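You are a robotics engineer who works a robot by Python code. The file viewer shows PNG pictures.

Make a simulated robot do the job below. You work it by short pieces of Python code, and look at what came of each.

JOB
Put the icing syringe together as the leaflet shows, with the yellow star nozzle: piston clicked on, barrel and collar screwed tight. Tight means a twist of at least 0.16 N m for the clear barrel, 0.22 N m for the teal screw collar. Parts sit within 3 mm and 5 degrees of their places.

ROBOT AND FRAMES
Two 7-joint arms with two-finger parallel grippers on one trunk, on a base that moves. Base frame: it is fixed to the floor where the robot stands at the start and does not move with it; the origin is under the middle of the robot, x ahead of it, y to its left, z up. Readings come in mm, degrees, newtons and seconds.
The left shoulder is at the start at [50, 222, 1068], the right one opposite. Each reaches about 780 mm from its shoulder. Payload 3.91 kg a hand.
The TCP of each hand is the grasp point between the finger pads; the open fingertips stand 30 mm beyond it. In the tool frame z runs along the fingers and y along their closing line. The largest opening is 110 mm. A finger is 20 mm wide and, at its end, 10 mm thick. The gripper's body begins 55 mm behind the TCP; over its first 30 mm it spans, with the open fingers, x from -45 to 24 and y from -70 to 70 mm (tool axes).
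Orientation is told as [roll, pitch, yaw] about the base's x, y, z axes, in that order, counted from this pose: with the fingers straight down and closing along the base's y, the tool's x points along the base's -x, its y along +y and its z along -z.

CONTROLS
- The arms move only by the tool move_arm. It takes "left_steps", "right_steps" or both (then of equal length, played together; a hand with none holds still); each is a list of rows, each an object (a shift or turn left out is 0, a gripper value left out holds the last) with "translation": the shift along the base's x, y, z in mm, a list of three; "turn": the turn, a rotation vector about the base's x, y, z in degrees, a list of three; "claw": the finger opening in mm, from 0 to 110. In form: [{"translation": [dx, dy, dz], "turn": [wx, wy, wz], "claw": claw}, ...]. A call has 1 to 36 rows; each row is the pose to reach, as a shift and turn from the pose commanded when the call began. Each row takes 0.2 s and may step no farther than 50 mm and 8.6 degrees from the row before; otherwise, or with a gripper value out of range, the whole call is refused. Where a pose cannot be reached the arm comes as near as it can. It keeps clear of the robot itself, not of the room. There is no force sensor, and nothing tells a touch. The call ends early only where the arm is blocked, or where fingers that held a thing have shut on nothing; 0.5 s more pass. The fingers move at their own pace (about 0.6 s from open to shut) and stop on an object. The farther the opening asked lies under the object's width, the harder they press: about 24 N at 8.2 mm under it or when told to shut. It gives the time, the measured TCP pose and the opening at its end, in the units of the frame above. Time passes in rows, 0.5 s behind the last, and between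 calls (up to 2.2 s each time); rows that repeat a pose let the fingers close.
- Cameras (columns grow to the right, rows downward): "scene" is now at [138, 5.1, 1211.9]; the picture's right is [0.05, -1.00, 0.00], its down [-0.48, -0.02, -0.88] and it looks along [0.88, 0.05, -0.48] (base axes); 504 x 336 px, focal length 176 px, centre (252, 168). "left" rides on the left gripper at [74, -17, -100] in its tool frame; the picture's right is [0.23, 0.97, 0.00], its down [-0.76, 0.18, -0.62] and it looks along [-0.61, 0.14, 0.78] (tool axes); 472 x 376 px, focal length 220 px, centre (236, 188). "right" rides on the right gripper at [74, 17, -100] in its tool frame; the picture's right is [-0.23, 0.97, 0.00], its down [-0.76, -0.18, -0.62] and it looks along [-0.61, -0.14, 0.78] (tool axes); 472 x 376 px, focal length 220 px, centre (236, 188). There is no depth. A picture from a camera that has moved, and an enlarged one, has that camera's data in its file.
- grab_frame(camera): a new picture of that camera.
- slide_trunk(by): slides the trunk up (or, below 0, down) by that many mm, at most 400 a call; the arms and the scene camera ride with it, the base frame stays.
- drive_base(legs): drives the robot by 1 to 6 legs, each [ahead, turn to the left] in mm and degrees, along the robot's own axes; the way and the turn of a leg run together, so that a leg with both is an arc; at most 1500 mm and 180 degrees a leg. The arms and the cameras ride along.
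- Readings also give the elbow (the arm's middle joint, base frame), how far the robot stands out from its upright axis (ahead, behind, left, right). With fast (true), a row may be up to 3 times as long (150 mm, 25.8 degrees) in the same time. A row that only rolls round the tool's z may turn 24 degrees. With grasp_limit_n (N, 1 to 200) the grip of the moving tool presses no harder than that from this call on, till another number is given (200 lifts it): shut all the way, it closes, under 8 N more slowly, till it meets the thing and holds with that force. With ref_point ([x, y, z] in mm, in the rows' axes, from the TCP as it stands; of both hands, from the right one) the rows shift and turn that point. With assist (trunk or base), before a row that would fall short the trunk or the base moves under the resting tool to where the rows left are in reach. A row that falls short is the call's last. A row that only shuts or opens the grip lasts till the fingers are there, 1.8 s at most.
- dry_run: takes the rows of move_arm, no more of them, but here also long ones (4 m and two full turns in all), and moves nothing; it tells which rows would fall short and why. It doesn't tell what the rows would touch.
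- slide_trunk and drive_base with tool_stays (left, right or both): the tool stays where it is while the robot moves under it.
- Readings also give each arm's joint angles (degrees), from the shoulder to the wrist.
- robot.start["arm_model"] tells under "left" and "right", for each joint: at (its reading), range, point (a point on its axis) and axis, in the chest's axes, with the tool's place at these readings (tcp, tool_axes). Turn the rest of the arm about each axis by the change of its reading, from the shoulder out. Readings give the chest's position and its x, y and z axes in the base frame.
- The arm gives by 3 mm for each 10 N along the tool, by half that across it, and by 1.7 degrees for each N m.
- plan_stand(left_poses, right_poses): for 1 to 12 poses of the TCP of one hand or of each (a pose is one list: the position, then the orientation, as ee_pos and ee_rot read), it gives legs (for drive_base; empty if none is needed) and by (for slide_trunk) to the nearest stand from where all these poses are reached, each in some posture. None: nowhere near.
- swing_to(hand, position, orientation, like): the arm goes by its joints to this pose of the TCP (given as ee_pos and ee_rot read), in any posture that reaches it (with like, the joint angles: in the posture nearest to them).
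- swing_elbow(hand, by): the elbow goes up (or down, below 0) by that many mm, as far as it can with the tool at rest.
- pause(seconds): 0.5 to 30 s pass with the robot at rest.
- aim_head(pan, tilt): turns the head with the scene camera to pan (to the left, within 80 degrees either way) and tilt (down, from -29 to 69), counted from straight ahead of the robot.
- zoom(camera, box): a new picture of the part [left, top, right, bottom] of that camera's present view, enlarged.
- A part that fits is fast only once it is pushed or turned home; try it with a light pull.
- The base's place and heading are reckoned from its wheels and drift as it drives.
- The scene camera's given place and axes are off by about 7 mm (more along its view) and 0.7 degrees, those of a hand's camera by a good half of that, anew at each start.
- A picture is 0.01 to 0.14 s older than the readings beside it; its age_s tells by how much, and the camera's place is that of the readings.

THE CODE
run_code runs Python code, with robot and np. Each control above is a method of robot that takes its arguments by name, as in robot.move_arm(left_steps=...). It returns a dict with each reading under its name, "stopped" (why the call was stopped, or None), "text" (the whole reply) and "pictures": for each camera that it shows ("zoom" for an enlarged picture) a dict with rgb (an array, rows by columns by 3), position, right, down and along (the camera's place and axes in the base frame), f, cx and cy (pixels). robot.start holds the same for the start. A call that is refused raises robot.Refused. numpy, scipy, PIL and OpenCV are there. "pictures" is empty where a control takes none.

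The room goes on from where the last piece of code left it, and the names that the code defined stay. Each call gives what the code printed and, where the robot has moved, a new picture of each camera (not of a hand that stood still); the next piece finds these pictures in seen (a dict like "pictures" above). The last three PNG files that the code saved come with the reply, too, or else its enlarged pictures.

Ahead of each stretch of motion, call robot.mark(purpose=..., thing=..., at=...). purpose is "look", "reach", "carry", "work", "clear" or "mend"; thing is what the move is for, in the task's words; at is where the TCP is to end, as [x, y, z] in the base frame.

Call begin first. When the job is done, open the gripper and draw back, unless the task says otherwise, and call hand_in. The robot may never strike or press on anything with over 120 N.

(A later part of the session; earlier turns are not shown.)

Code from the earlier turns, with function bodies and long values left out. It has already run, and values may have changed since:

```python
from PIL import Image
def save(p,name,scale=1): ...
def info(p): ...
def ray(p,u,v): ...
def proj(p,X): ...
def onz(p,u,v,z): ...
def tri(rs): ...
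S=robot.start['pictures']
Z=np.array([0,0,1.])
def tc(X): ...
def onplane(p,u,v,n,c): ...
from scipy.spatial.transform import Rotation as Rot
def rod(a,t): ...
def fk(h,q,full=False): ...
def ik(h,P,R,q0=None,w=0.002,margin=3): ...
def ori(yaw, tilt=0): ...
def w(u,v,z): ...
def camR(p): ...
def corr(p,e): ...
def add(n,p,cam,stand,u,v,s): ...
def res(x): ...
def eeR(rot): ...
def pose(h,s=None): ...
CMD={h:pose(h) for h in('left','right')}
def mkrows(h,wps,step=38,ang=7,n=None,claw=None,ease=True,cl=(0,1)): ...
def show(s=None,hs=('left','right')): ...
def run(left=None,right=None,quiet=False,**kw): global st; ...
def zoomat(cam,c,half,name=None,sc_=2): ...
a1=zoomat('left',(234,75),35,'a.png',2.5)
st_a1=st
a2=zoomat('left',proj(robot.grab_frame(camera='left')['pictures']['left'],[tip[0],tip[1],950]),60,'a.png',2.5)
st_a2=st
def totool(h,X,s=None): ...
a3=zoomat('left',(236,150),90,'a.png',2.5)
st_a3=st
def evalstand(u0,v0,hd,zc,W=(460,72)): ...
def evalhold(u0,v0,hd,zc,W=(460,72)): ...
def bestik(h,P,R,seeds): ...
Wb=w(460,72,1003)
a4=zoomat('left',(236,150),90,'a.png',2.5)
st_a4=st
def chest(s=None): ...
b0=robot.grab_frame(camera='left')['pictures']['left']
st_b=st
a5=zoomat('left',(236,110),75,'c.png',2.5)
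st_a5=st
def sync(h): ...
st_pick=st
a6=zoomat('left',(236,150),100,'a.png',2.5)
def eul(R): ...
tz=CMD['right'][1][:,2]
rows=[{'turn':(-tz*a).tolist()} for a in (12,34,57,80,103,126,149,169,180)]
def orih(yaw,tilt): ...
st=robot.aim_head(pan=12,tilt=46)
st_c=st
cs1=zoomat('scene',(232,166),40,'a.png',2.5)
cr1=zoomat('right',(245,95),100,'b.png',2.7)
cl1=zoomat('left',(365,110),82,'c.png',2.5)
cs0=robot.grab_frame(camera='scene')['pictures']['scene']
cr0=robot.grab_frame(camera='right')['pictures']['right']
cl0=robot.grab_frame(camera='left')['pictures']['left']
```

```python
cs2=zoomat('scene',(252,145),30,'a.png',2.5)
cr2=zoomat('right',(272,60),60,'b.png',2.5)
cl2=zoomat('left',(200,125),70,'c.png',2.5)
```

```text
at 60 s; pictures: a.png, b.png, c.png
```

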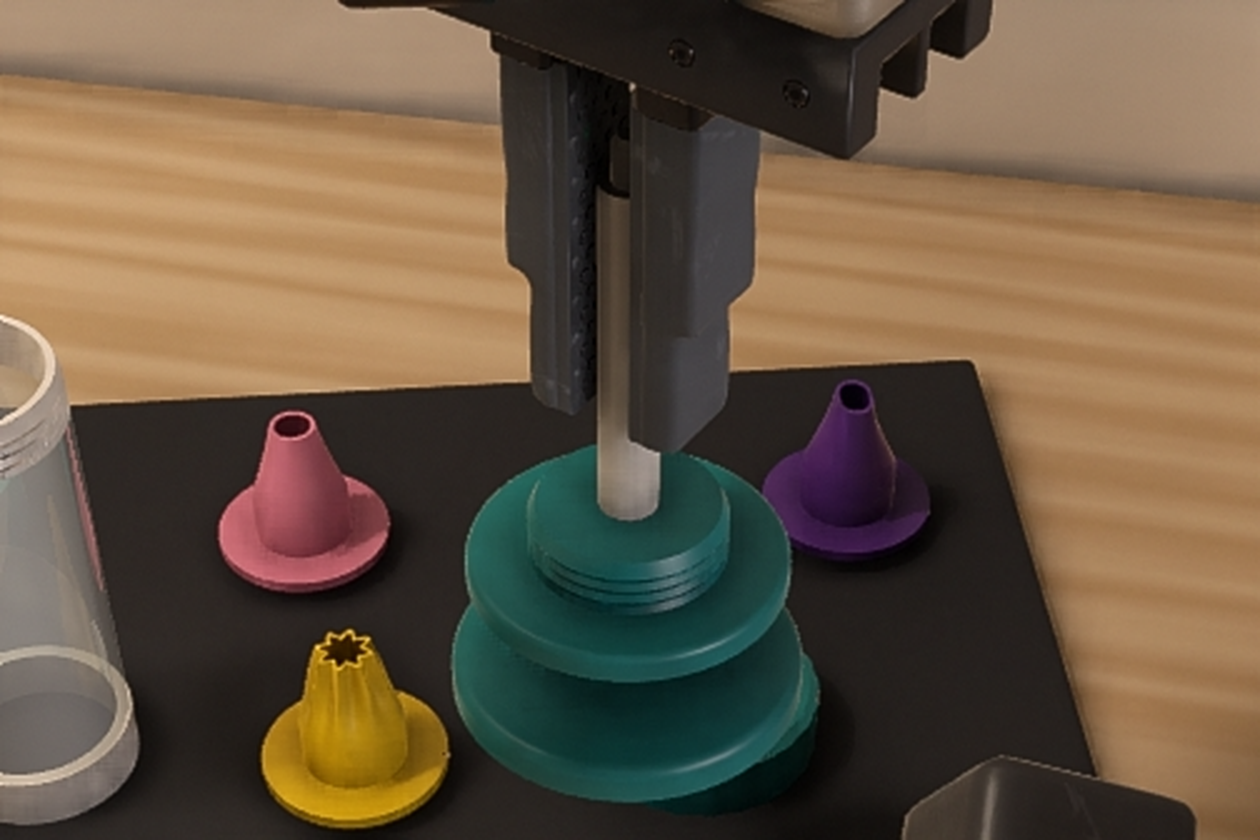

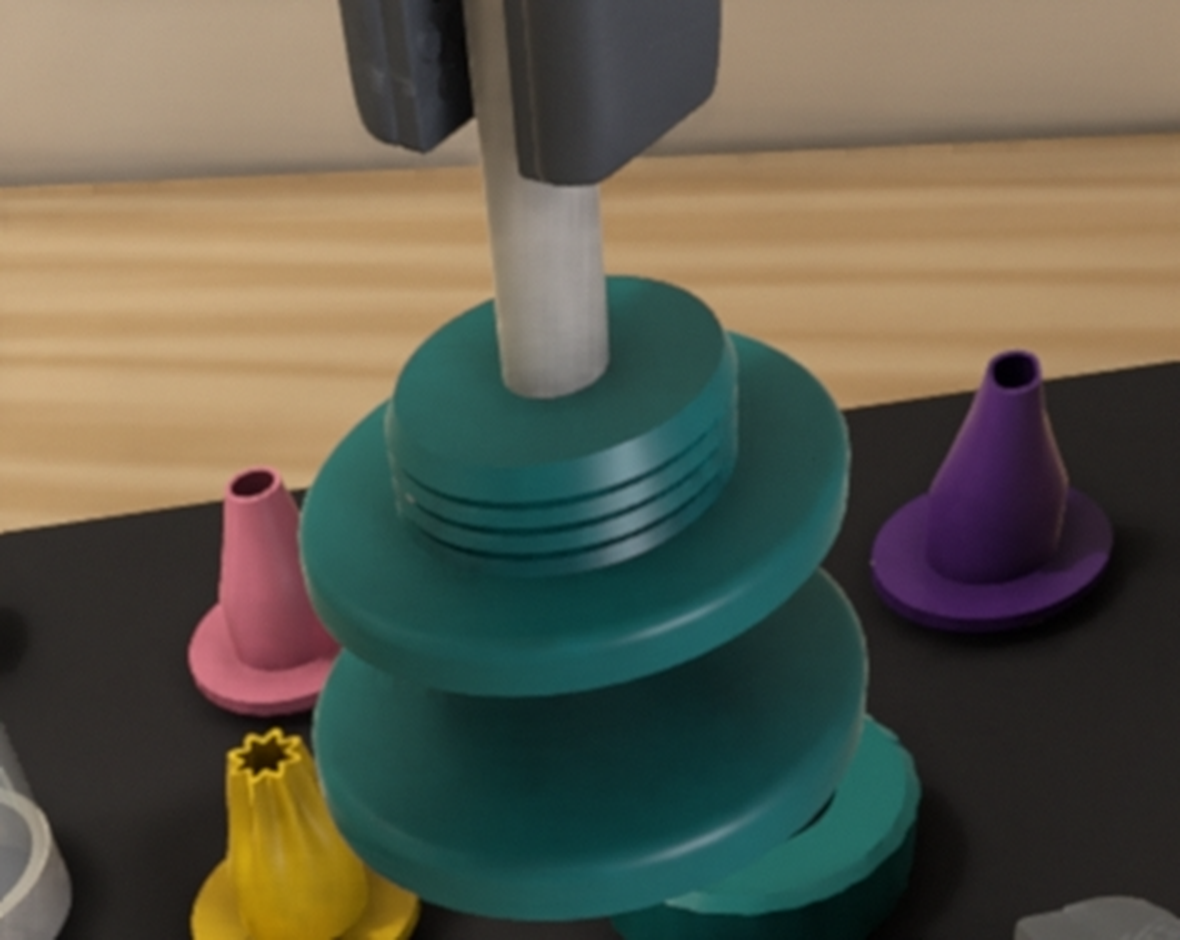

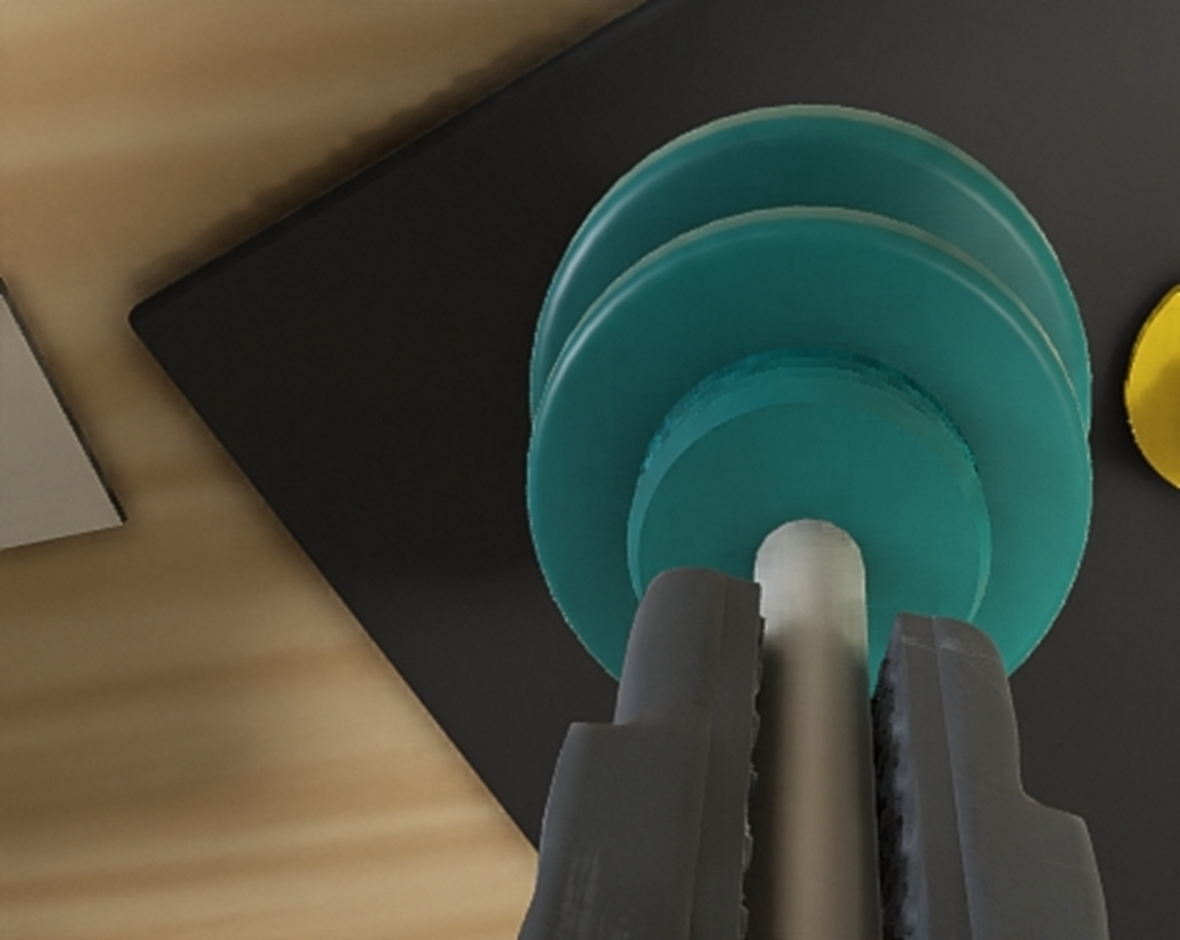

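```python
np.set_printoptions(precision=2,suppress=True)
for p_,s_ in[(S['left'],robot.start),(a1,st_a1),(a2,st_a2),(a3,st_a3),(a4,st_a4),(b0,st_b),(a5,st_a5),(a6,st_pick),(cl0,st_c)]:
    P,R=pose('left',s_);c,Rc=chest(s_);Pf,Rf=fk('left',s_['left_joint angles']);Pf=c+Rc@Pf;Rf=Rc@Rf
    print(R.T@(p_['position']-P),np.degrees(Rot.from_matrix(R.T@camR(p_)).as_rotvec()),'|',Rf.T@(p_['position']-Pf),np.degrees(Rot.from_matrix(Rf.T@camR(p_)).as_rotvec()))
for p_,s_ in[(S['right'],robot.start),(cr0,st_c)]:
    P,R=pose('right',s_);print(R.T@(p_['position']-P),np.degrees(Rot.from_matrix(R.T@camR(p_)).as_rotvec()))
SCR={}
tiles=[]
for cam,cs_ in(('left',[(49,247),(146,259),(340,283),(407,290)]),('right',[(65,274),(130,265),(322,238),(417,225)])):
    row=[]
    for i,c_ in enumerate(cs_):
        q=zoomat(cam,c_,28);SCR[cam,i]=q;row.append(np.clip(q['rgb'][38:338,86:386]*2.0,0,255).astype(np.uint8))
    tiles.append(np.hstack(row))
Image.fromarray(np.vstack(tiles)).save('a.png')
cs3=zoomat('scene',(255,210),28,'b.png',2.5)
cs4=zoomat('scene',(252,122),28,'c.png',2.5)
```

```text
[  73.88  -18.3  -100.77] [-32.62 -25.88  73.71] | [  73.81  -18.84 -100.79] [-32.52 -25.89  73.77]
[ 72.37 -17.87 -99.44] [-32.43 -25.64  73.82] | [  73.33  -17.99 -100.28] [-32.42 -25.76  73.83]
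[ 73.02 -18.01 -98.27] [-32.56 -25.68  73.83] | [ 73.24 -18.55 -99.41] [-32.49 -25.77  73.83]
[ 72.74 -16.93 -97.87] [-32.56 -25.73  73.86] | [ 73.35 -17.67 -98.46] [-32.46 -25.79  73.79]
[ 74.27 -18.75 -98.64] [-32.58 -25.83  73.89] | [ 73.8  -18.11 -99.19] [-32.57 -25.8   73.81]
[ 74.32 -16.81 -98.59] [-32.41 -25.8   73.8 ] | [ 74.7  -17.52 -98.51] [-32.46 -25.78  73.74]
[ 71.85 -18.59 -99.5 ] [-32.64 -25.97  73.8 ] | [  72.54  -18.24 -100.25] [-32.63 -25.88  73.82]
[ 73.35 -17.03 -99.2 ] [-32.52 -26.05  73.78] | [ 73.6  -17.26 -99.44] [-32.47 -25.9   73.81]
[ 73.78 -17.88 -99.62] [-32.59 -25.78  73.78] | [ 74.39 -17.38 -99.55] [-32.58 -25.67  73.85]
[ 74.67  18.43 -98.7 ] [-27.43 -34.63  98.78]
[ 73.69  15.68 -99.53] [-27.31 -34.6   98.59]
at 60 s; pictures: a.png, b.png, c.png
```

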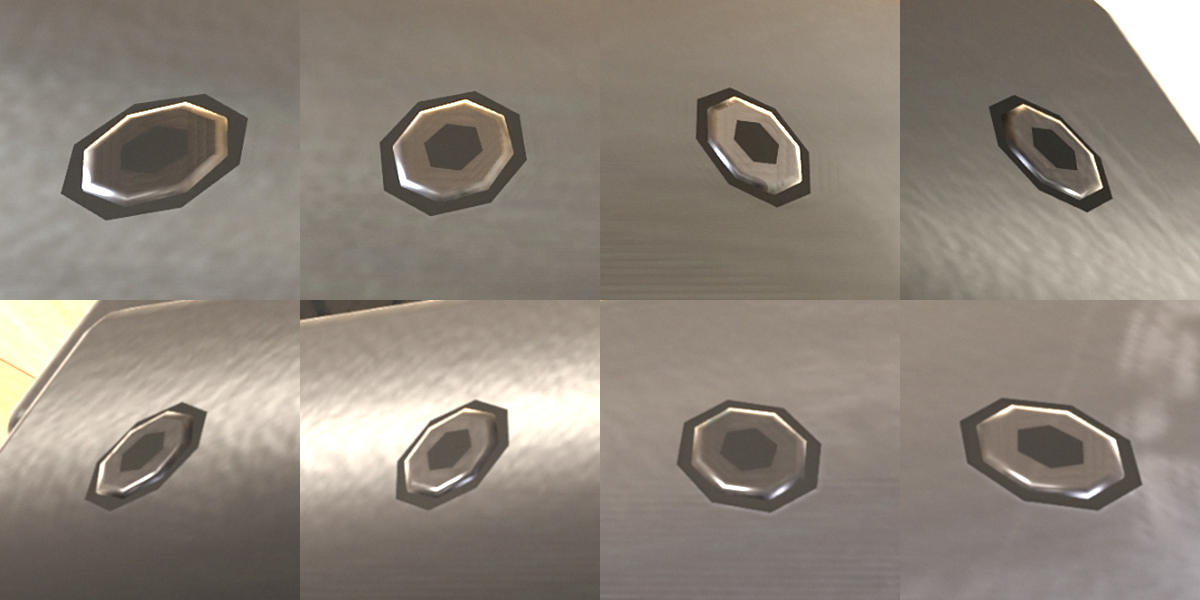

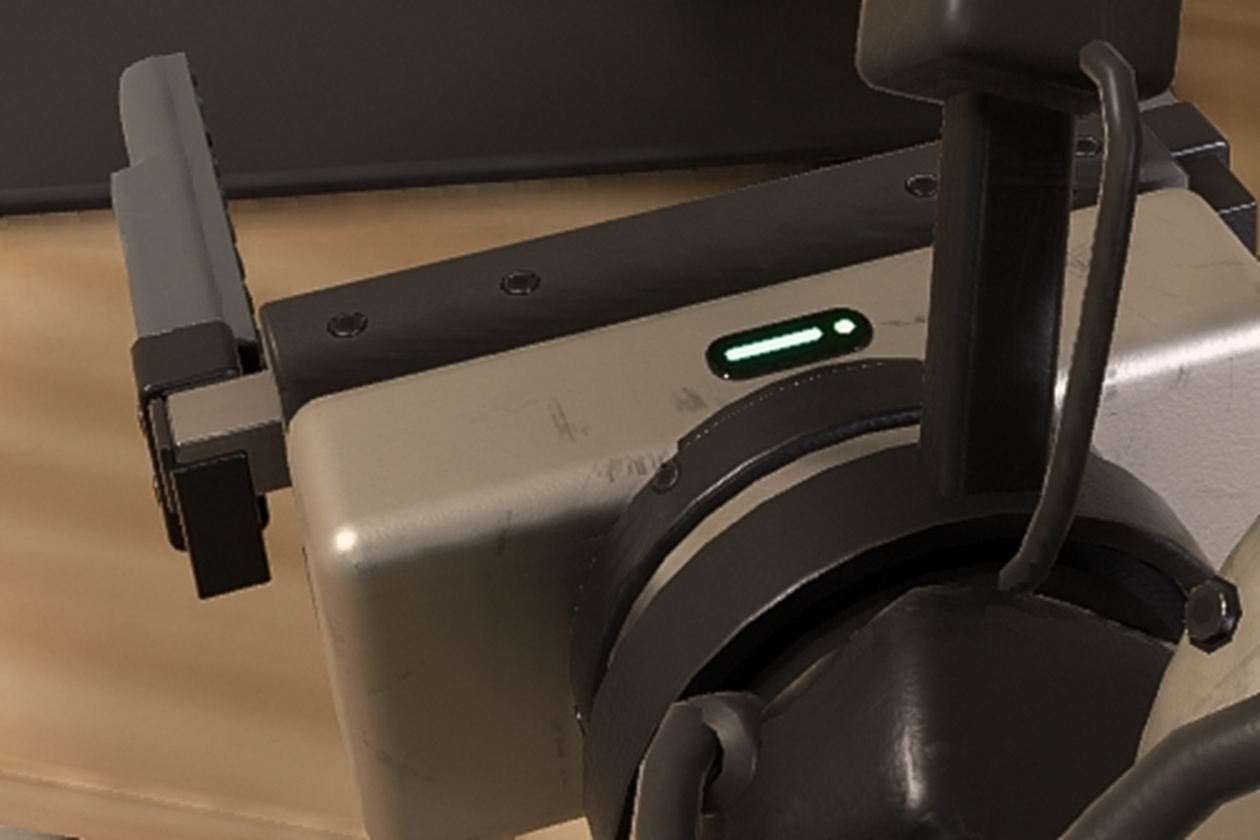

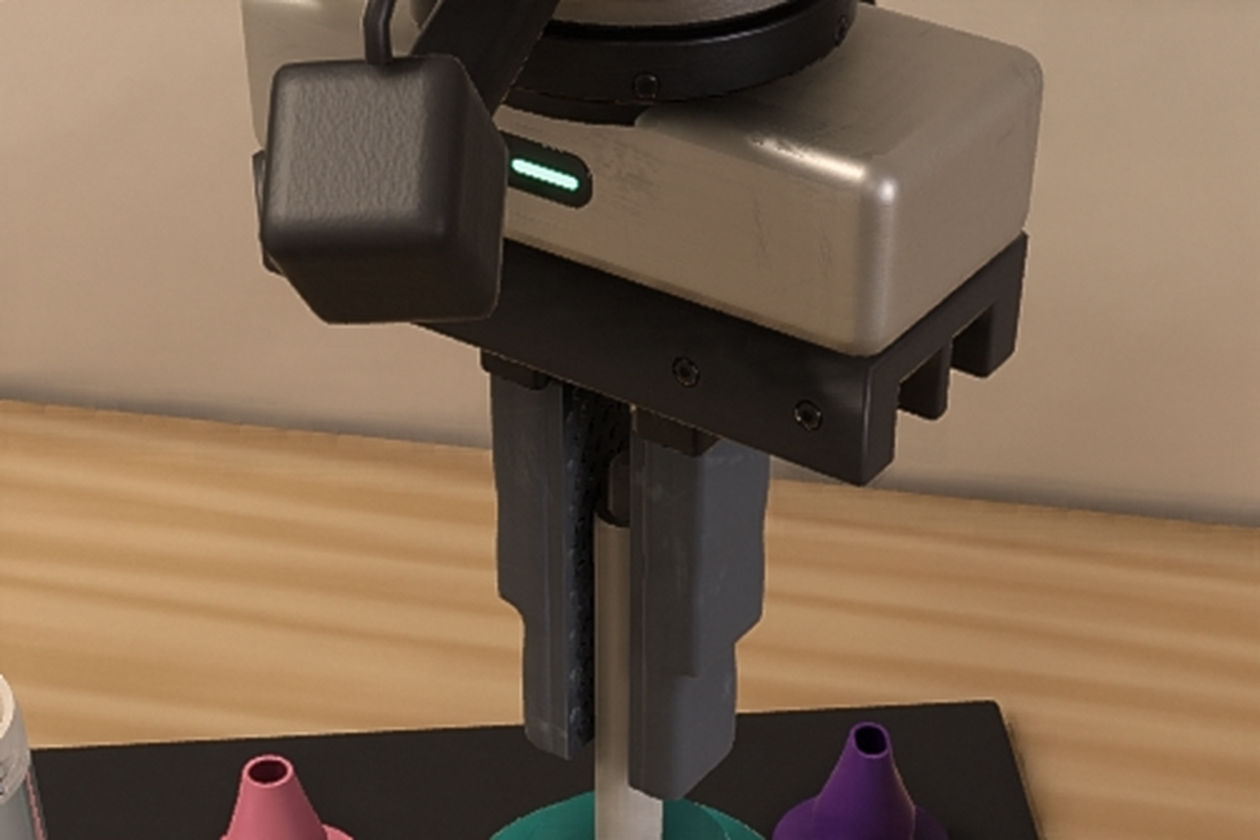

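```python
RL=Rot.from_rotvec(np.radians([-32.53,-25.82,73.80])).as_matrix()
MOUNT={'left':(np.array([73.7,-17.3,-99.6]),RL),'right':(np.array([73.7,17.3,-99.6]),np.diag([1,-1,1.])@RL@np.diag([-1,1,1.]))}
def rv(d):
    d=np.radians(np.asarray(d,float));t=np.linalg.norm(d)
    return np.eye(3) if t<1e-12 else rod(d/t,t)
PAR={};PRI={};OBS=[];STATE={}
def par(n,v,sd=None):
    if n in PAR: return
    v=np.atleast_1d(np.array(v,float));PAR[n]=v.copy();PRI[n]=(v.copy(),np.ones(len(v))*(300. if sd is None else np.array(sd,float)))
par('Escene',np.zeros(6),[4,4,9,.45,.45,.45]);par('Eleft',np.zeros(6),[2.5,2.5,5,.3,.3,.3]);par('Eright',np.zeros(6),[2.5,2.5,5,.3,.3,.3])
def handstate(name,h,s,p):
    P1,R1=pose(h,s);R2=camR(p)@MOUNT[h][1].T
    R=Rot.from_matrix([R1,R2]).mean().as_matrix();P=(P1+np.array(p['position'])-R@MOUNT[h][0])/2
    STATE[name]=(h,P,R);par('S'+name,np.zeros(6),[.5,.5,.5,.08,.08,.08])
def scenestate(name,p):
    STATE[name]=('scene',np.array(p['position'],float),camR(p));par('S'+name,np.zeros(6),[.7,.7,.7,.12,.12,.12])
def spose(g,name):
    h,P,R=STATE[name];d=g('S'+name);return P+d[:3],rv(d[3:])@R
def scam(g,name):
    h=STATE[name][0];P,R=spose(g,name)
    if h!='scene': P=P+R@MOUNT[h][0];R=R@MOUNT[h][1]
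    e=g('E'+h);return P+R@e[:3],R@rv(e[3:])
G=lambda n:PAR[n]
def cal(p,name):
    P,R=scam(G,name);q=dict(p);q['position']=P;q['right'],q['down'],q['along']=R.T;return q
def nrm(p,uv,s):
    uv=np.atleast_2d(np.array(uv,float))/s;return np.c_[(uv[:,0]-p['cx'])/p['f'],(uv[:,1]-p['cy'])/p['f'],np.ones(len(uv))]
def opoint(tag,name,p,uv,s,fn,sd=0.7):
    n=nrm(p,uv,s)[0];f=p['f']
    def r(g):
        P,R=scam(g,name);x=R.T@(fn(g)-P);return (x[:2]/x[2]-n[:2])*f/sd
    OBS.append((tag+'@'+name,r))
def ocirc(tag,name,p,uvs,s,fn,sd=0.8):
    # fn(g)->(centre, axis, radius); residual = Sampson distance in px
    n=nrm(p,uvs,s);f=p['f']
    def r(g):
        P,R=scam(g,name);c,a,rad=fn(g);c=R.T@(c-P);a=R.T@a
        def F(n): return np.linalg.norm(n*((c@a)/(n@a))[:,None]-c,axis=1)-rad
        F0=F(n);gx=(F(n+[1e-5,0,0])-F0)/1e-5;gy=(F(n+[0,1e-5,0])-F0)/1e-5
        return F0/np.hypot(gx,gy)*f/sd
    OBS.append((tag+'@'+name,r))
def solve(it=6,verbose=True,last=0):
    names=list(PAR);off=np.r_[0,np.cumsum([len(PAR[n]) for n in names])];ix={n:off[i] for i,n in enumerate(names)};N=off[-1]
    global COV,IX
    for k in range(it):
        H=np.zeros((N,N));b=np.zeros(N);rep=[]
        for n in names:
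            v,sd=PRI[n];i=np.arange(len(v))+ix[n];H[i,i]+=1/sd**2;b[i]+=(PAR[n]-v)/sd**2
        for tag,r in OBS:
            used=[]
            def g(n):
                if n not in used: used.append(n)
                return PAR[n]
            r0=r(g);cols=[];J=[]
            for n in used:
                for j in range(len(PAR[n])):
                    PAR[n][j]+=1e-3;J.append((r(G)-r0)/1e-3);PAR[n][j]-=1e-3;cols.append(ix[n]+j)
            J=np.array(J).T;wt=1/np.maximum(1,np.abs(r0)/2)
            H[np.ix_(cols,cols)]+=J.T@(J*wt[:,None]);b[cols]+=J.T@(r0*wt);rep.append((tag,round(float(np.sqrt(np.mean(r0**2))),1)))
        d=-np.linalg.solve(H,b)
        for n in names: PAR[n]+=d[ix[n]:ix[n]+len(PAR[n])]
    COV=np.linalg.inv(H);IX=ix
    if verbose: print('step',np.abs(d).max().round(3),'big:',[x for x in rep if x[1]>1.6], rep[-last:] if last else '')
def pr(*ns):
    for n in ns: print(n,PAR[n],'+-',np.sqrt(np.diag(COV))[IX[n]:IX[n]+len(PAR[n])])
handstate('Lc','left',st_c,cl0);handstate('Rc','right',st_c,cr0);scenestate('Hc',cs0)
par('scr',[23,-63,28,52],[3,5,5,5])
def intool(name,fn):
    def f(g):
        P,R=spose(g,name);return P+R@np.asarray(fn(g))
    return f
def screw(i): return lambda g:[g('scr')[0],(-g('scr')[3],-g('scr')[2],g('scr')[2],g('scr')[3])[i],g('scr')[1]]
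hexc={('left',0):(154,149),('left',1):(153,147),('left',2):(156,142),('left',3):(154,148),('right',0):(142,152),('right',1):(149,151),('right',2):(148,149),('right',3):(151,146)}
for (cam,i),c_ in hexc.items(): opoint('scr%d'%i,'Lc' if cam=='left' else 'Rc',SCR[cam,i],(c_[0]+86.5,c_[1]+38.5),1,intool('Lc' if cam=='left' else 'Rc',screw(i)),1.2)
for i,c_ in enumerate([(347,323),(520,282),(923,184),(1086,145)]): opoint('Rscr%d'%i,'Hc',cs3,c_,2.5,intool('Rc',screw(i)))
for i,c_ in [(0,(807,415)),(1,(685,372))]: opoint('Lscr%d'%i,'Hc',cs4,c_,2.5,intool('Lc',screw(i)))
def W_(n): return lambda g:g(n)
par('zmat',885);par('yellow',[750,65]);par('pink',[745,155]);par('purple',[880,140]);par('barrel',[660,80]);par('piston',[640,175])
par('noz',[38,2.5,21]) # height, flange thickness, flange radius
par('bar',[112,19.5,22,12,19.5,23]) # height, top inner r, top outer r, ring height, ring inner r, ring outer r
par('pis',[16,18])
def at(n,zf): return lambda g:np.r_[g(n),g('zmat')[0]+zf(g)]
nt=lambda g:g('noz')[0]
opoint('ytip','Hc',cs2,(346,650),2.5,at('yellow',nt));opoint('ytip','Rc',cr2,(264,756),2.5,at('yellow',nt));opoint('ytip','Lc',cl1,(251,543),2.5,at('yellow',nt))
opoint('ptip','Hc',cs2,(291,425),2.5,at('pink',nt));opoint('ptip','Rc',cr2,(252,484),2.5,at('pink',nt));opoint('ptip','Lc',cl1,(404,838),2.5,at('pink',nt))
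opoint('utip','Hc',cs2,(854,396),2.5,at('purple',nt));opoint('utip','Rc',cr2,(1015,371),2.5,at('purple',nt))
par('m4',[915,200]);par('m2',[560,-30]);z0=lambda g:0
opoint('m4','Hc',cs2,(972,360),2.5,at('m4',z0),2);opoint('m4','Rc',cr1,(1163,233),2.7,at('m4',z0),1)
opoint('m2','Hc',cs1,(52,750),2.5,at('m2',z0),2);opoint('m2','Rc',cr1,(28,878),2.7,at('m2',z0),1.5)
def circ(n,zf,rf): return lambda g:(at(n,zf)(g),Z,rf(g))
btop=circ('barrel',lambda g:g('bar')[0],lambda g:g('bar')[1])
ocirc('btop','Lc',cl1,[(817,655),(895,724),(1163,515),(1080,441),(900,520),(1080,650)],2.5,btop,1.2)
ocirc('btop','Hc',cs1,[(256,175),(343,123),(404,155),(320,208)],2.5,btop,1.2)
ocirc('btop','Rc',cr1,[(111,254),(237,177),(267,197),(143,274)],2.7,btop,1.2)
bring=circ('barrel',lambda g:g('bar')[3],lambda g:g('bar')[4])
ocirc('bring','Lc',cl1,[(509,415),(573,478),(728,328),(663,263)],2.5,bring,1.2)
ocirc('bring','Hc',cs1,[(327,425),(400,378),(456,415),(383,465)],2.5,bring,1.2)
ocirc('bring','Rc',cr1,[(293,577),(380,516),(416,540),(328,603)],2.7,bring,1.2)
yf=circ('yellow',lambda g:g('noz')[1],lambda g:g('noz')[2])
ocirc('yf','Lc',cl1,[(106,490),(233,370),(319,455),(192,582)],2.5,yf,1.2)
ocirc('yf','Hc',cs2,[(261,755),(449,750),(355,820)],2.5,yf,1.5)
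ocirc('pt','Lc',cl1,[(714,712),(760,748),(882,650),(745,658)],2.5,circ('piston',lambda g:g('pis')[0],lambda g:g('pis')[1]-1),1.5);PRI['pis']=(np.array([16.,18]),np.array([2.,2]))
# held plunger: tool x,y of axis, tool z of the underside
par('held',[1,0,100],[3,.2,20]);par('plu',[135,50,37,8,35,31,19.5,6]) # tip, boss top, flange top, plate top, r plate, r flange, r boss, r rod
PRI['plu'][1][7]=.2
def hc(hf,rf): 
    def f(g):
        P,R=spose(g,'Lc');return P+R@(g('held')-[0,0,hf(g)]),R[:,2],rf(g)
    return f
foot=hc(lambda g:g('plu')[1],lambda g:g('plu')[7])
ocirc('foot','Lc',cl2,[(808,519),(756,570),(864,572),(775,532),(845,534)],2.5,foot)
ocirc('foot','Rc',cr2,[(501,376),(545,397),(608,362),(585,387)],2.5,foot)
ocirc('foot','Hc',cs2,[(598,501),(629,520),(660,501)],2.5,foot)
opoint('tip','Lc',a6,(569,825),2.5,intool('Lc',lambda g:g('held')-[0,0,g('plu')[0]]))
pb=hc(lambda g:1.,lambda g:g('plu')[4]-.4)
ocirc('pb','Lc',cl2,[(810,103),(600,210),(1020,210)],2.5,pb,2)
ocirc('pb','Rc',cr2,[(555,919),(400,876),(760,857)],2.5,pb,2)
ocirc('pb','Hc',cs2,[(630,803),(500,760)],2.5,pb,2)
solve(8);pr(*PAR)
```

```text
step 0.0 big: [] 
Escene [ -0.12  -4.17 -12.48  -0.01   0.28   0.07] +- [0.99 1.21 4.63 0.18 0.14 0.16]
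Eleft [ 2.14 -1.94  4.98 -0.25  0.1   0.37] +- [0.24 0.8  1.85 0.14 0.08 0.05]
Eright [-1.32  2.86  4.33  0.06 -0.15  0.07] +- [0.25 0.89 1.87 0.15 0.08 0.05]
SLc [-0.02 -0.05  0.04  0.01 -0.01 -0.01] +- [0.46 0.49 0.47 0.08 0.08 0.08]
SRc [ 0.02  0.03 -0.11  0.01  0.    0.02] +- [0.46 0.49 0.47 0.08 0.07 0.07]
SHc [ 0.    0.04  0.14 -0.   -0.01 -0.02] +- [0.69 0.69 0.69 0.12 0.12 0.12]
scr [ 24.17 -64.77  25.05  45.67] +- [0.86 1.6  0.28 0.52]
zmat [886.87] +- [3.78]
yellow [734.83  62.68] +- [0.64 1.64]
pink [727.57 149.6 ] +- [0.73 2.52]
purple [876.72 139.38] +- [1.35 2.47]
barrel [656.61  80.72] +- [1.3  1.79]
piston [631.05 177.46] +- [2.41 4.48]
noz [44.35  9.87 23.16] +- [3.27 3.42 0.38]
bar [121.96  20.65  22.    16.75  20.83  23.  ] +- [  3.48   0.29 300.     3.33   0.33 300.  ]
pis [16.06 18.89] +- [2.   0.55]
m4 [930.69 206.  ] +- [2.63 5.94]
m2 [556.63 -23.99] +- [3.24 2.73]
held [  0.45   0.02 102.27] +- [1.   0.12 1.46]
plu [131.77  49.    37.     8.    36.8   31.    19.5    5.99] +- [  1.52   0.87 300.   300.     0.57 300.   300.     0.1 ]
at 60 s; pictures: none, as the robot has not moved
```

```python
par('ft',[9,30,1.5],[2,1,2])
def ftip(name,sgn,wd): return intool(name,lambda g:[g('ft')[0],sgn*(wd/2+g('ft')[2]),g('ft')[1]])
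opoint('ft-','Lc',a2,(299,669),2.5,ftip('Lc',-1,43.8),1);opoint('ft+','Lc',a2,(858,785),2.5,ftip('Lc',1,43.8),1)
opoint('ft-','Lc',a5,(336,631),2.5,ftip('Lc',-1,48.4),1);opoint('ft+','Lc',a5,(828,733),2.5,ftip('Lc',1,48.4),1)
opoint('ft-','Lc',cl2,(761,583),2.5,ftip('Lc',-1,11.2),1);opoint('ft+','Lc',cl2,(900,613),2.5,ftip('Lc',1,11.2),1)
opoint('ft-','Lc',S['left'],(286,250),2,ftip('Lc',-1,110.2),.7);opoint('ft+','Lc',S['left'],(636,323),2,ftip('Lc',1,110.2),.7)
opoint('ft-','Rc',cr1,(168,786),2.7,ftip('Rc',-1,110.1),1);opoint('ft+','Rc',cr1,(1048,594),2.7,ftip('Rc',1,110.1),1)
par('ztab',882);par('pl0',[1200,-27])
handstate('La1','left',st_a1,a1);handstate('La2','left',st_a2,a2);handstate('La6','left',st_pick,a6)
def tab(n,zf): return lambda g:np.r_[g(n),g('ztab')[0]+zf(g)]
for nm,p_,t_,pb_,f_ in[('La1',a1,(582,810),[(586,110),(400,195),(770,195)],[(585,507)]),('La2',a2,(603,706),[(594,58),(450,122),(735,122)],[(593,379)])]:
    opoint('tip',nm,p_,t_,2.5,tab('pl0',lambda g:g('plu')[0]))
    ocirc('pb',nm,p_,pb_[:1],2.5,lambda g:(tab('pl0',lambda g:1)(g),Z,g('plu')[4]-.2),1.5)
    ocirc('foot',nm,p_,f_,2.5,lambda g:(tab('pl0',lambda g:g('plu')[1])(g),Z,g('plu')[7]))
ocirc('ps','La1',a1,[(276,450),(896,450)],2.5,lambda g:(tab('pl0',lambda g:6)(g),Z,g('plu')[4]))
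ocirc('ps','La2',a2,[(352,305),(828,305)],2.5,lambda g:(tab('pl0',lambda g:6)(g),Z,g('plu')[4]))
ocirc('ps','Hc',cs2,[(452,665)],2.5,hc(lambda g:5.,lambda g:g('plu')[4]));ocirc('ps','Rc',cr2,[(313,735),(867,665)],2.5,hc(lambda g:6.,lambda g:g('plu')[4]))
fl=hc(lambda g:g('plu')[2]-1,lambda g:g('plu')[5]-.3)
ocirc('fl','Hc',cs2,[(466,560),(791,560),(510,480),(745,481)],2.5,fl);ocirc('fl','Rc',cr2,[(301,535),(850,455),(340,440),(800,366)],2.5,fl);ocirc('fl','Lc',cl2,[(527,490),(1091,490),(580,632),(1050,632)],2.5,fl)
OBS.append(('stand',lambda g:np.array([(spose(g,'La6')[0][2]-g('held')[2]-g('ztab')[0])/.3])))
solve(6);pr(*[n for n in PAR if n[0]!='S'])
```

```text
step 0.0 big: [] 
Escene [ -0.13  -4.48 -13.85  -0.09   0.3    0.11] +- [0.97 1.08 2.24 0.15 0.14 0.15]
Eleft [ 2.02 -1.79  5.08 -0.25  0.08  0.37] +- [0.2  0.51 0.99 0.09 0.06 0.04]
Eright [-1.24  2.97  4.44 -0.03 -0.1   0.07] +- [0.2  0.53 0.99 0.11 0.08 0.04]
scr [ 23.66 -64.61  25.2   45.96] +- [0.69 0.84 0.14 0.25]
zmat [884.91] +- [3.43]
yellow [734.87  63.75] +- [0.55 1.18]
pink [727.6  151.12] +- [0.62 1.65]
purple [877.52 140.76] +- [0.87 1.72]
barrel [656.13  81.92] +- [0.85 1.3 ]
piston [630.42 179.33] +- [2.04 3.81]
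noz [44.58  9.85 23.31] +- [3.24 3.42 0.32]
bar [122.74  20.79  22.    16.77  20.97  23.  ] +- [  3.27   0.21 300.     3.32   0.27 300.  ]
pis [16.07 19.01] +- [2.   0.52]
m4 [931.77 207.55] +- [2.12 5.36]
m2 [555.59 -23.29] +- [2.62 2.65]
held [ -0.17   0.03 103.21] +- [0.74 0.11 1.04]
plu [132.4   49.03  36.59   8.    36.99  33.16  19.5    6.02] +- [  0.82   0.51   0.51 300.     0.18   0.2  300.     0.09]
ft [ 9.48 29.71  1.02] +- [0.63 0.79 0.14]
ztab [879.06] +- [1.21]
pl0 [1204.03  -25.12] +- [0.84 0.42]
at 60 s; pictures: none, as the robot has not moved
```

```python
np.set_printoptions(precision=1,suppress=True)
H=cal(cs0,'Hc')
print('edge',onz(H,96,210,879.5),onz(H,400,268,879.5),'m3',onz(cal(cl2,'Lc'),129/2.5,313/2.5,885))
Wp=np.array([770,-93.]);RH=orih(97,72);PH=np.r_[Wp,913]-15*RH[:,2];print(PH)
rl=mkrows('left',[([780,-55,1050],ori(54)),([*Wp,1000],ori(58))],n=9,claw=0)
rr=mkrows('right',[(PH-25*RH[:,2],RH)],n=9,claw=96)
d=robot.dry_run(left_steps=rl,right_steps=rr);print(d['text'])
if 'every row' in d['text']:
    robot.mark(purpose='carry',thing='plunger of the icing syringe',at=[*Wp,982])
    run(left=rl,right=rr)
```

```text
edge [323.7 -28.9 879.5] [1099.6 -306.3  879.5] m3 [912.6 -51.8 885. ]
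[ 771.7 -107.2  917.6]
every row is in reach
t 61.7 stopped None {"left joints allow a turn about the tool's z of": [240.0, -110.0], "right joints allow a turn about the tool's z of": [270.0, -140.0]}
  left [770.3, -92.2, 1000.5] [0.2, -0.1, 57.9] w 11.2 cmd [ 770.  -93. 1000.] q [78.5, 30.9, -81.3, 110.3, 81.5, -96.0, 66.8] el [481.5, -68.4, 1164.4]
  right [774.8, -130.9, 925.4] [0.3, 72.3, -82.7] w 95.5 cmd [ 774.6 -130.8  925.4] q [81.2, -1.5, -136.2, 117.3, -10.6, -92.3, -53.1] el [1019.2, -236.6, 1150.9]
at 62 s; pictures: scene, right, left
```

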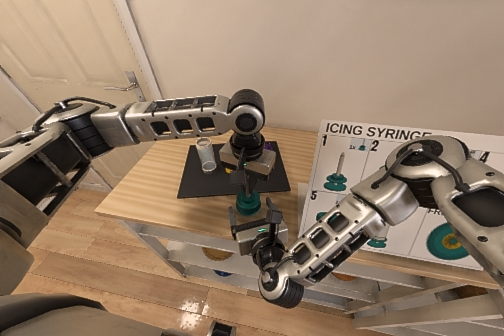

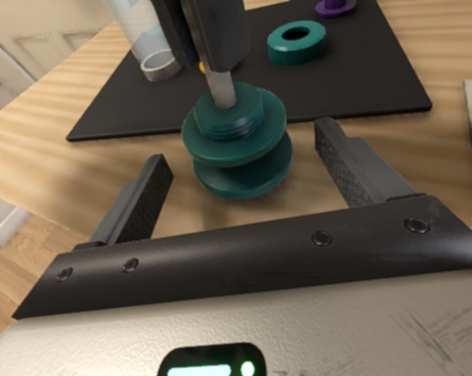

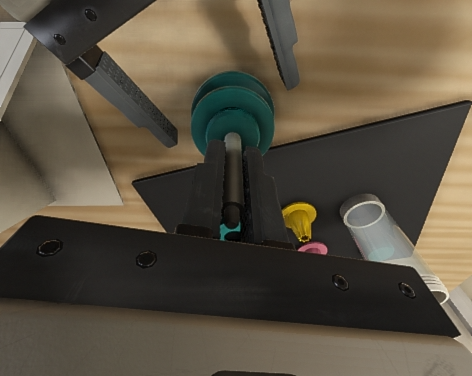

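```python
run(left=[{'translation':[0,0,z],'claw':0} for z in(-8,-14,-17.5,-18.8)]+[{'translation':[0,0,-18.8],'claw':44}])
st_d=st
dl=zoomat('left',(236,130),115,'a.png',2.5);dr=zoomat('right',(236,160),75,'b.png',2.5);dr2=zoomat('right',(240,60),90,'c.png',2.5)
```

```text
t 63.0 stopped None {"left joints allow a turn about the tool's z of": [240.0, -110.0]}
  left [770.9, -93.4, 982.7] [0.1, -0.1, 57.8] w 44.3 cmd [770.  -93.  981.2] q [76.5, 30.8, -82.6, 109.9, 79.1, -94.3, 66.4] el [483.6, -72.1, 1156.3]
at 63 s; pictures: scene, left, a.png, b.png, c.png
```

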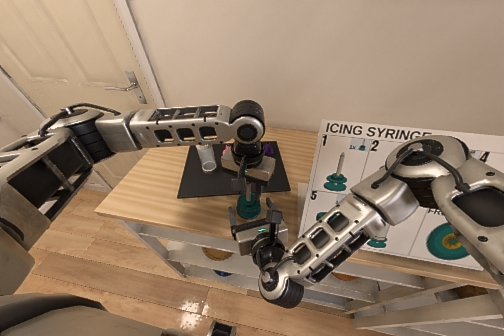

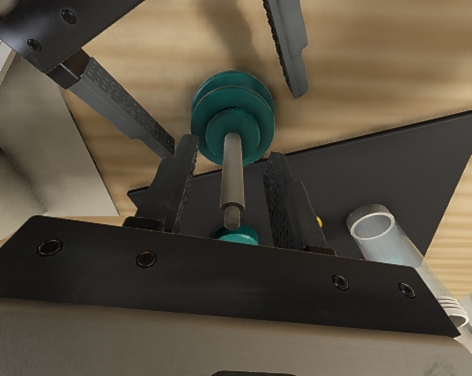

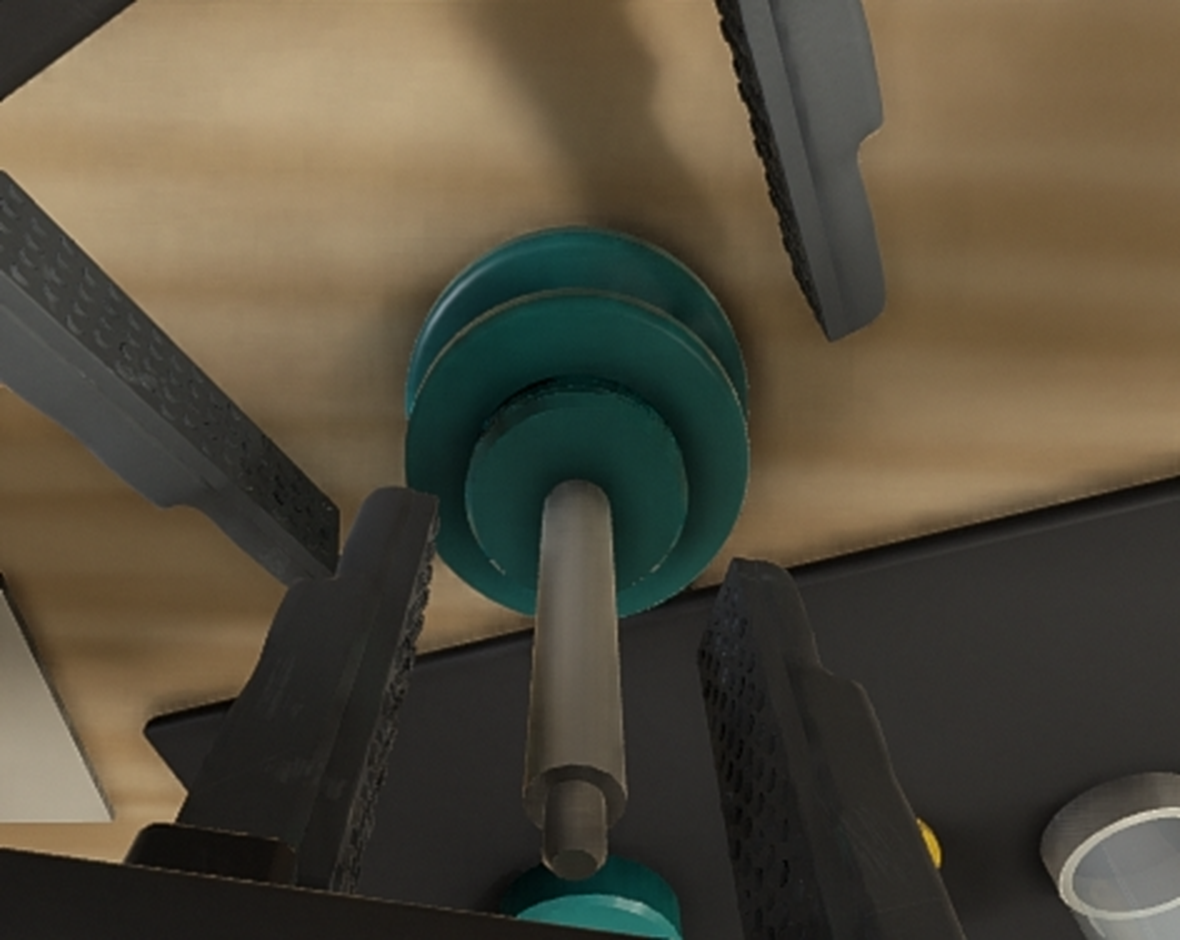

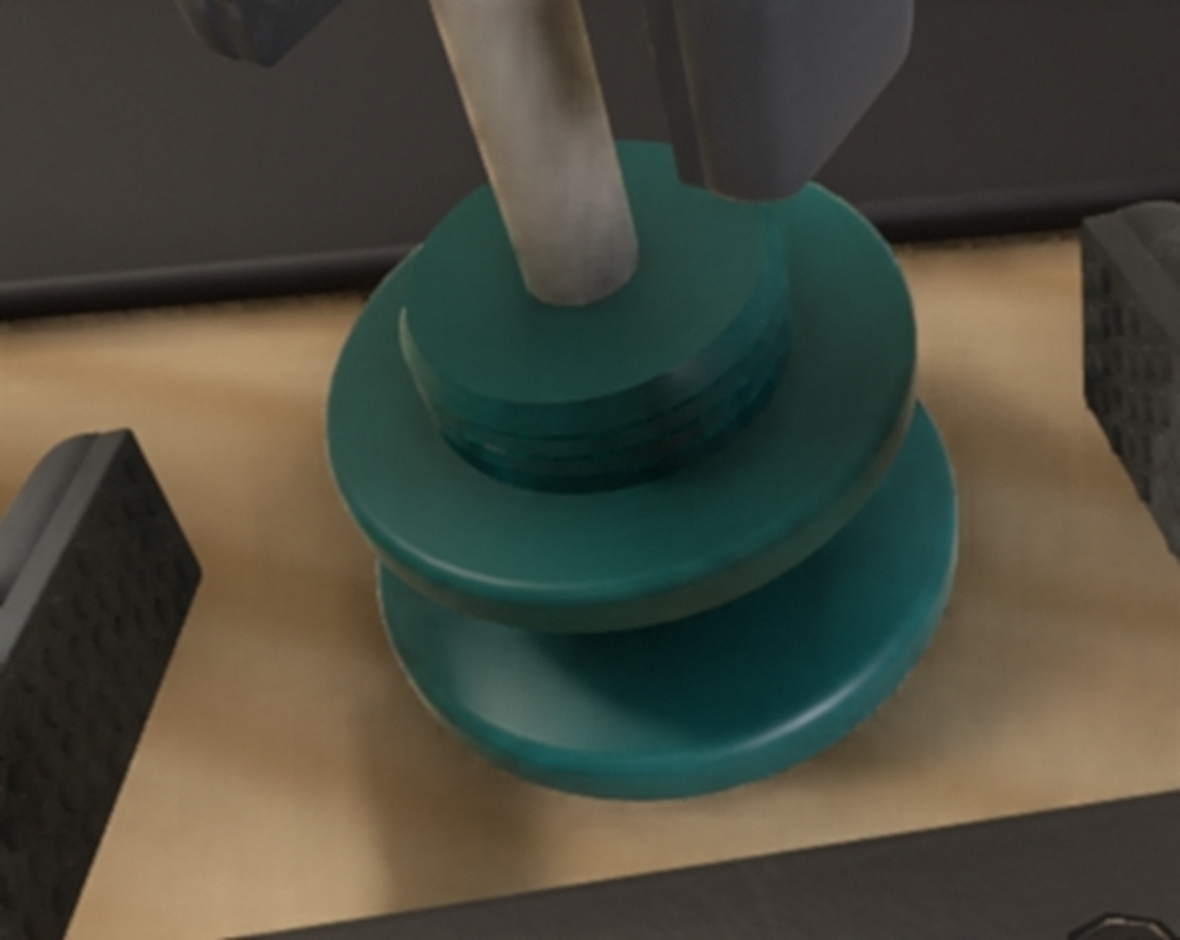

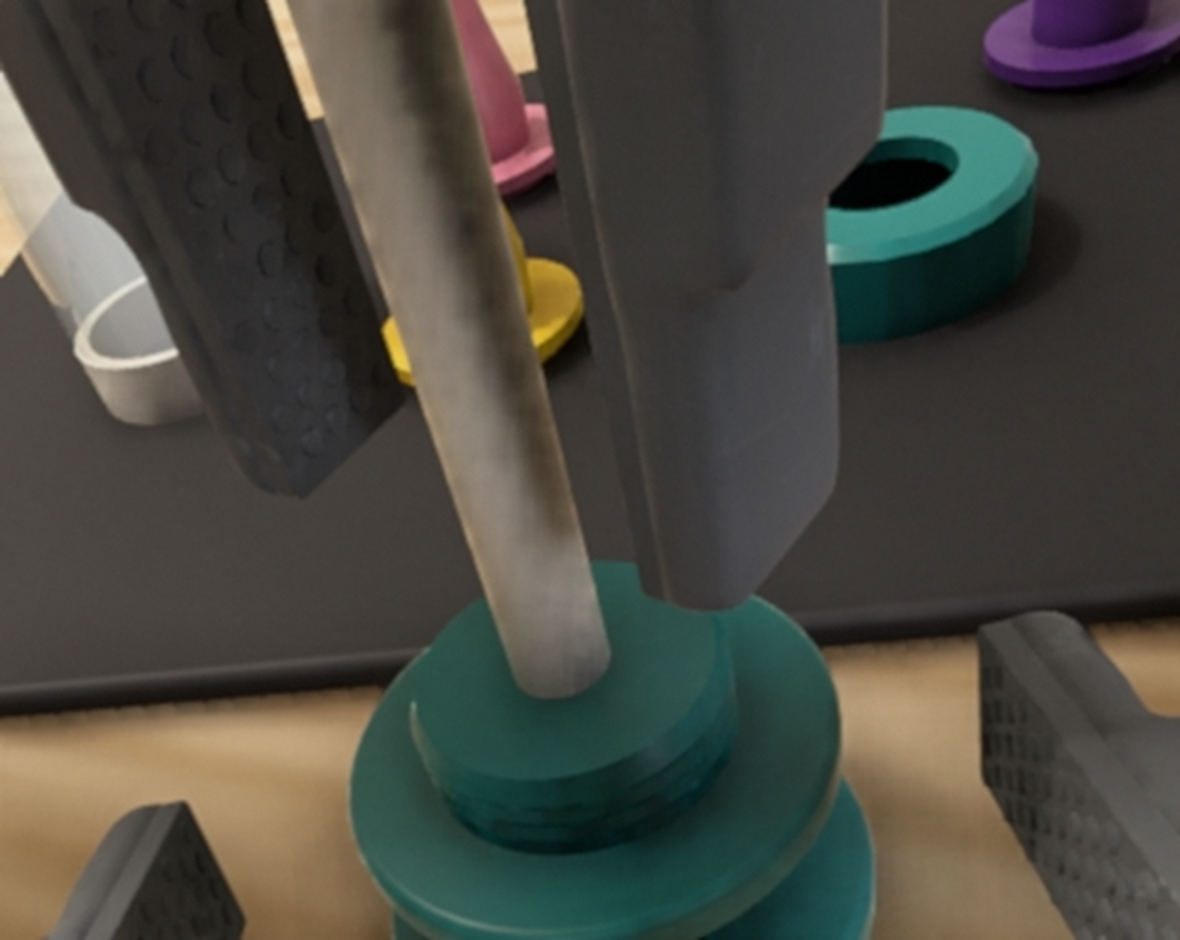

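```python
handstate('Ld','left',st_d,dl);handstate('Rd','right',st_d,dr)
par('W1',[770,-93]);par('plu2',[30.5,18.5,123]) # flange underside, boss top radius, shoulder height
def tcirc(n,zf,rf): return lambda g:(tab(n,zf)(g),Z,rf(g))
def obs_pl(n,nm,p,s,foot=None,fl=None,tip=None,pb=None,flb=None,sh=None,bt=None):
    if foot: ocirc('foot',nm,p,foot,s,tcirc(n,lambda g:g('plu')[1],lambda g:g('plu')[7]))
    if fl: ocirc('fl',nm,p,fl,s,tcirc(n,lambda g:g('plu')[2]-1,lambda g:g('plu')[5]-.3),1.2)
    if flb: ocirc('flb',nm,p,flb,s,tcirc(n,lambda g:g('plu2')[0]+.5,lambda g:g('plu')[5]-.2),1.2)
    if pb: ocirc('pb',nm,p,pb,s,tcirc(n,lambda g:1,lambda g:g('plu')[4]-.3),1.5)
    if sh: ocirc('sh',nm,p,sh,s,tcirc(n,lambda g:g('plu2')[2],lambda g:g('plu')[7]))
    if bt: ocirc('bt',nm,p,bt,s,tcirc(n,lambda g:g('plu')[1],lambda g:g('plu2')[1]))
    if tip: opoint('tip',nm,p,tip,s,tab(n,lambda g:g('plu')[0]))
obs_pl('W1','Ld',dl,2.5,foot=[(576,479),(543,510),(610,510)],fl=[(405,455),(749,455)],tip=(574,863),pb=[(578,226)],flb=[(577,289)],sh=[(524,797),(627,797),(576,765)])
obs_pl('W1','Rd',dr,2.5,foot=[(524,280),(570,305),(638,252)],fl=[(327,410),(916,335)],pb=[(640,800),(480,745),(850,735)],flb=[(585,633)],bt=[(555,404),(630,141)])
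opoint('Rft-','Ld',dl,(831,341),2.5,ftip('Rd',-1,95.5),1.2)
par('collar',[824,48]);par('col',[20,27.5,14])
bb=circ('barrel',z0,lambda g:g('bar')[5]);bo=circ('barrel',lambda g:g('bar')[3],lambda g:g('bar')[5])
ocirc('bb','Rd',dr2,[(145,424)],2.5,bb);ocirc('bb','Hc',cs1,[(392,502),(472,440)],2.5,bb);ocirc('bb','Rc',cr1,[(345,646),(438,578)],2.7,bb);ocirc('bb','Lc',cl1,[(464,385),(630,228)],2.5,bb)
ocirc('bo','Lc',cl1,[(491,415),(745,322),(668,241),(566,495)],2.5,bo,1.5);ocirc('bo','Rd',dr2,[(74,350),(108,368)],2.5,bo,1.5)
PRI['pis']=(np.array([17.,19]),np.array([2.,2]))
np.set_printoptions(precision=2,suppress=True)
solve(4);pr('W1','ztab','zmat','plu','plu2','bar','barrel','piston','Eleft','Eright')
P,R=spose(G,'Rd');print(R.T@(np.r_[PAR['W1'],PAR['ztab']+33.5]-P))
```

```text
step 0.0 big: [] 
W1 [770.59 -93.77] +- [0.38 0.62]
ztab [878.99] +- [0.95]
zmat [887.63] +- [1.2]
plu [132.52  49.12  36.7    8.    36.98  33.12  19.5    6.  ] +- [  0.69   0.44   0.46 300.     0.15   0.16 300.     0.07]
plu2 [ 30.44  18.85 123.46] +- [0.7  0.22 0.77]
bar [120.2   20.79  22.    14.21  20.97  24.48] +- [  0.71   0.19 300.     0.69   0.25   0.3 ]
barrel [656.03  81.84] +- [0.67 1.03]
piston [631.88 176.18] +- [1.33 2.46]
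Eleft [ 2.06 -1.93  4.96 -0.26  0.09  0.36] +- [0.17 0.38 0.9  0.09 0.06 0.04]
Eright [-1.27  2.84  4.32 -0.01 -0.11  0.08] +- [0.18 0.39 0.9  0.1  0.07 0.04]
[-0.76  0.99 40.22]
at 63 s; pictures: none, as the robot has not moved
```

```python
np.set_printoptions(precision=1,suppress=True)
Pr=CMD['right'][0]+R@np.array([-0.3,0.9,25.2])
rl=mkrows('left',[([768,-88,1060],None),([720,10,1075],ori(52)),([640,165,1062],ori(47)),([632,176,978],None)],step=36,claw=58)
rr=mkrows('right',[(Pr,None)],n=5,claw=80)
rr=[{}]*3+rr+[dict(rr[-1]) for _ in range(len(rl)-8)]
for row in rr[10:]: row['claw']=0
d=robot.dry_run(left_steps=rl,right_steps=rr);print(len(rl),d['text'])
if 'every row' in d['text']:
    robot.mark(purpose='reach',thing='piston',at=[632,176,920])
    run(left=rl,right=rr);st_e=st
    el=zoomat('left',(236,130),45,'a.png',2.5);er=zoomat('right',(236,175),90,'b.png',2.5);es=zoomat('scene',(228,178),48,'c.png',2.5)
```

```text
14 every row is in reach
t 66.2 stopped None {"left joints allow a turn about the tool's z of": [160.0, -180.0], "right joints allow a turn about the tool's z of": [250.0, -130.0]}
  left [630.7, 174.4, 977.1] [0.2, 0.0, 47.1] w 58.1 cmd [632. 176. 978.] q [81.8, 33.2, -82.3, 50.0, 82.5, -88.2, -5.8] el [473.5, -67.7, 1178.6]
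  right [773.0, -104.9, 916.8] [0.5, 72.1, -82.5] w 64.2 cmd [ 772.6 -106.9  917.4] q [76.6, 2.6, -131.2, 112.1, -13.9, -85.9, -58.9] el [1035.4, -247.2, 1131.4]
at 66 s; pictures: scene, right, left, a.png, b.png, c.png
```

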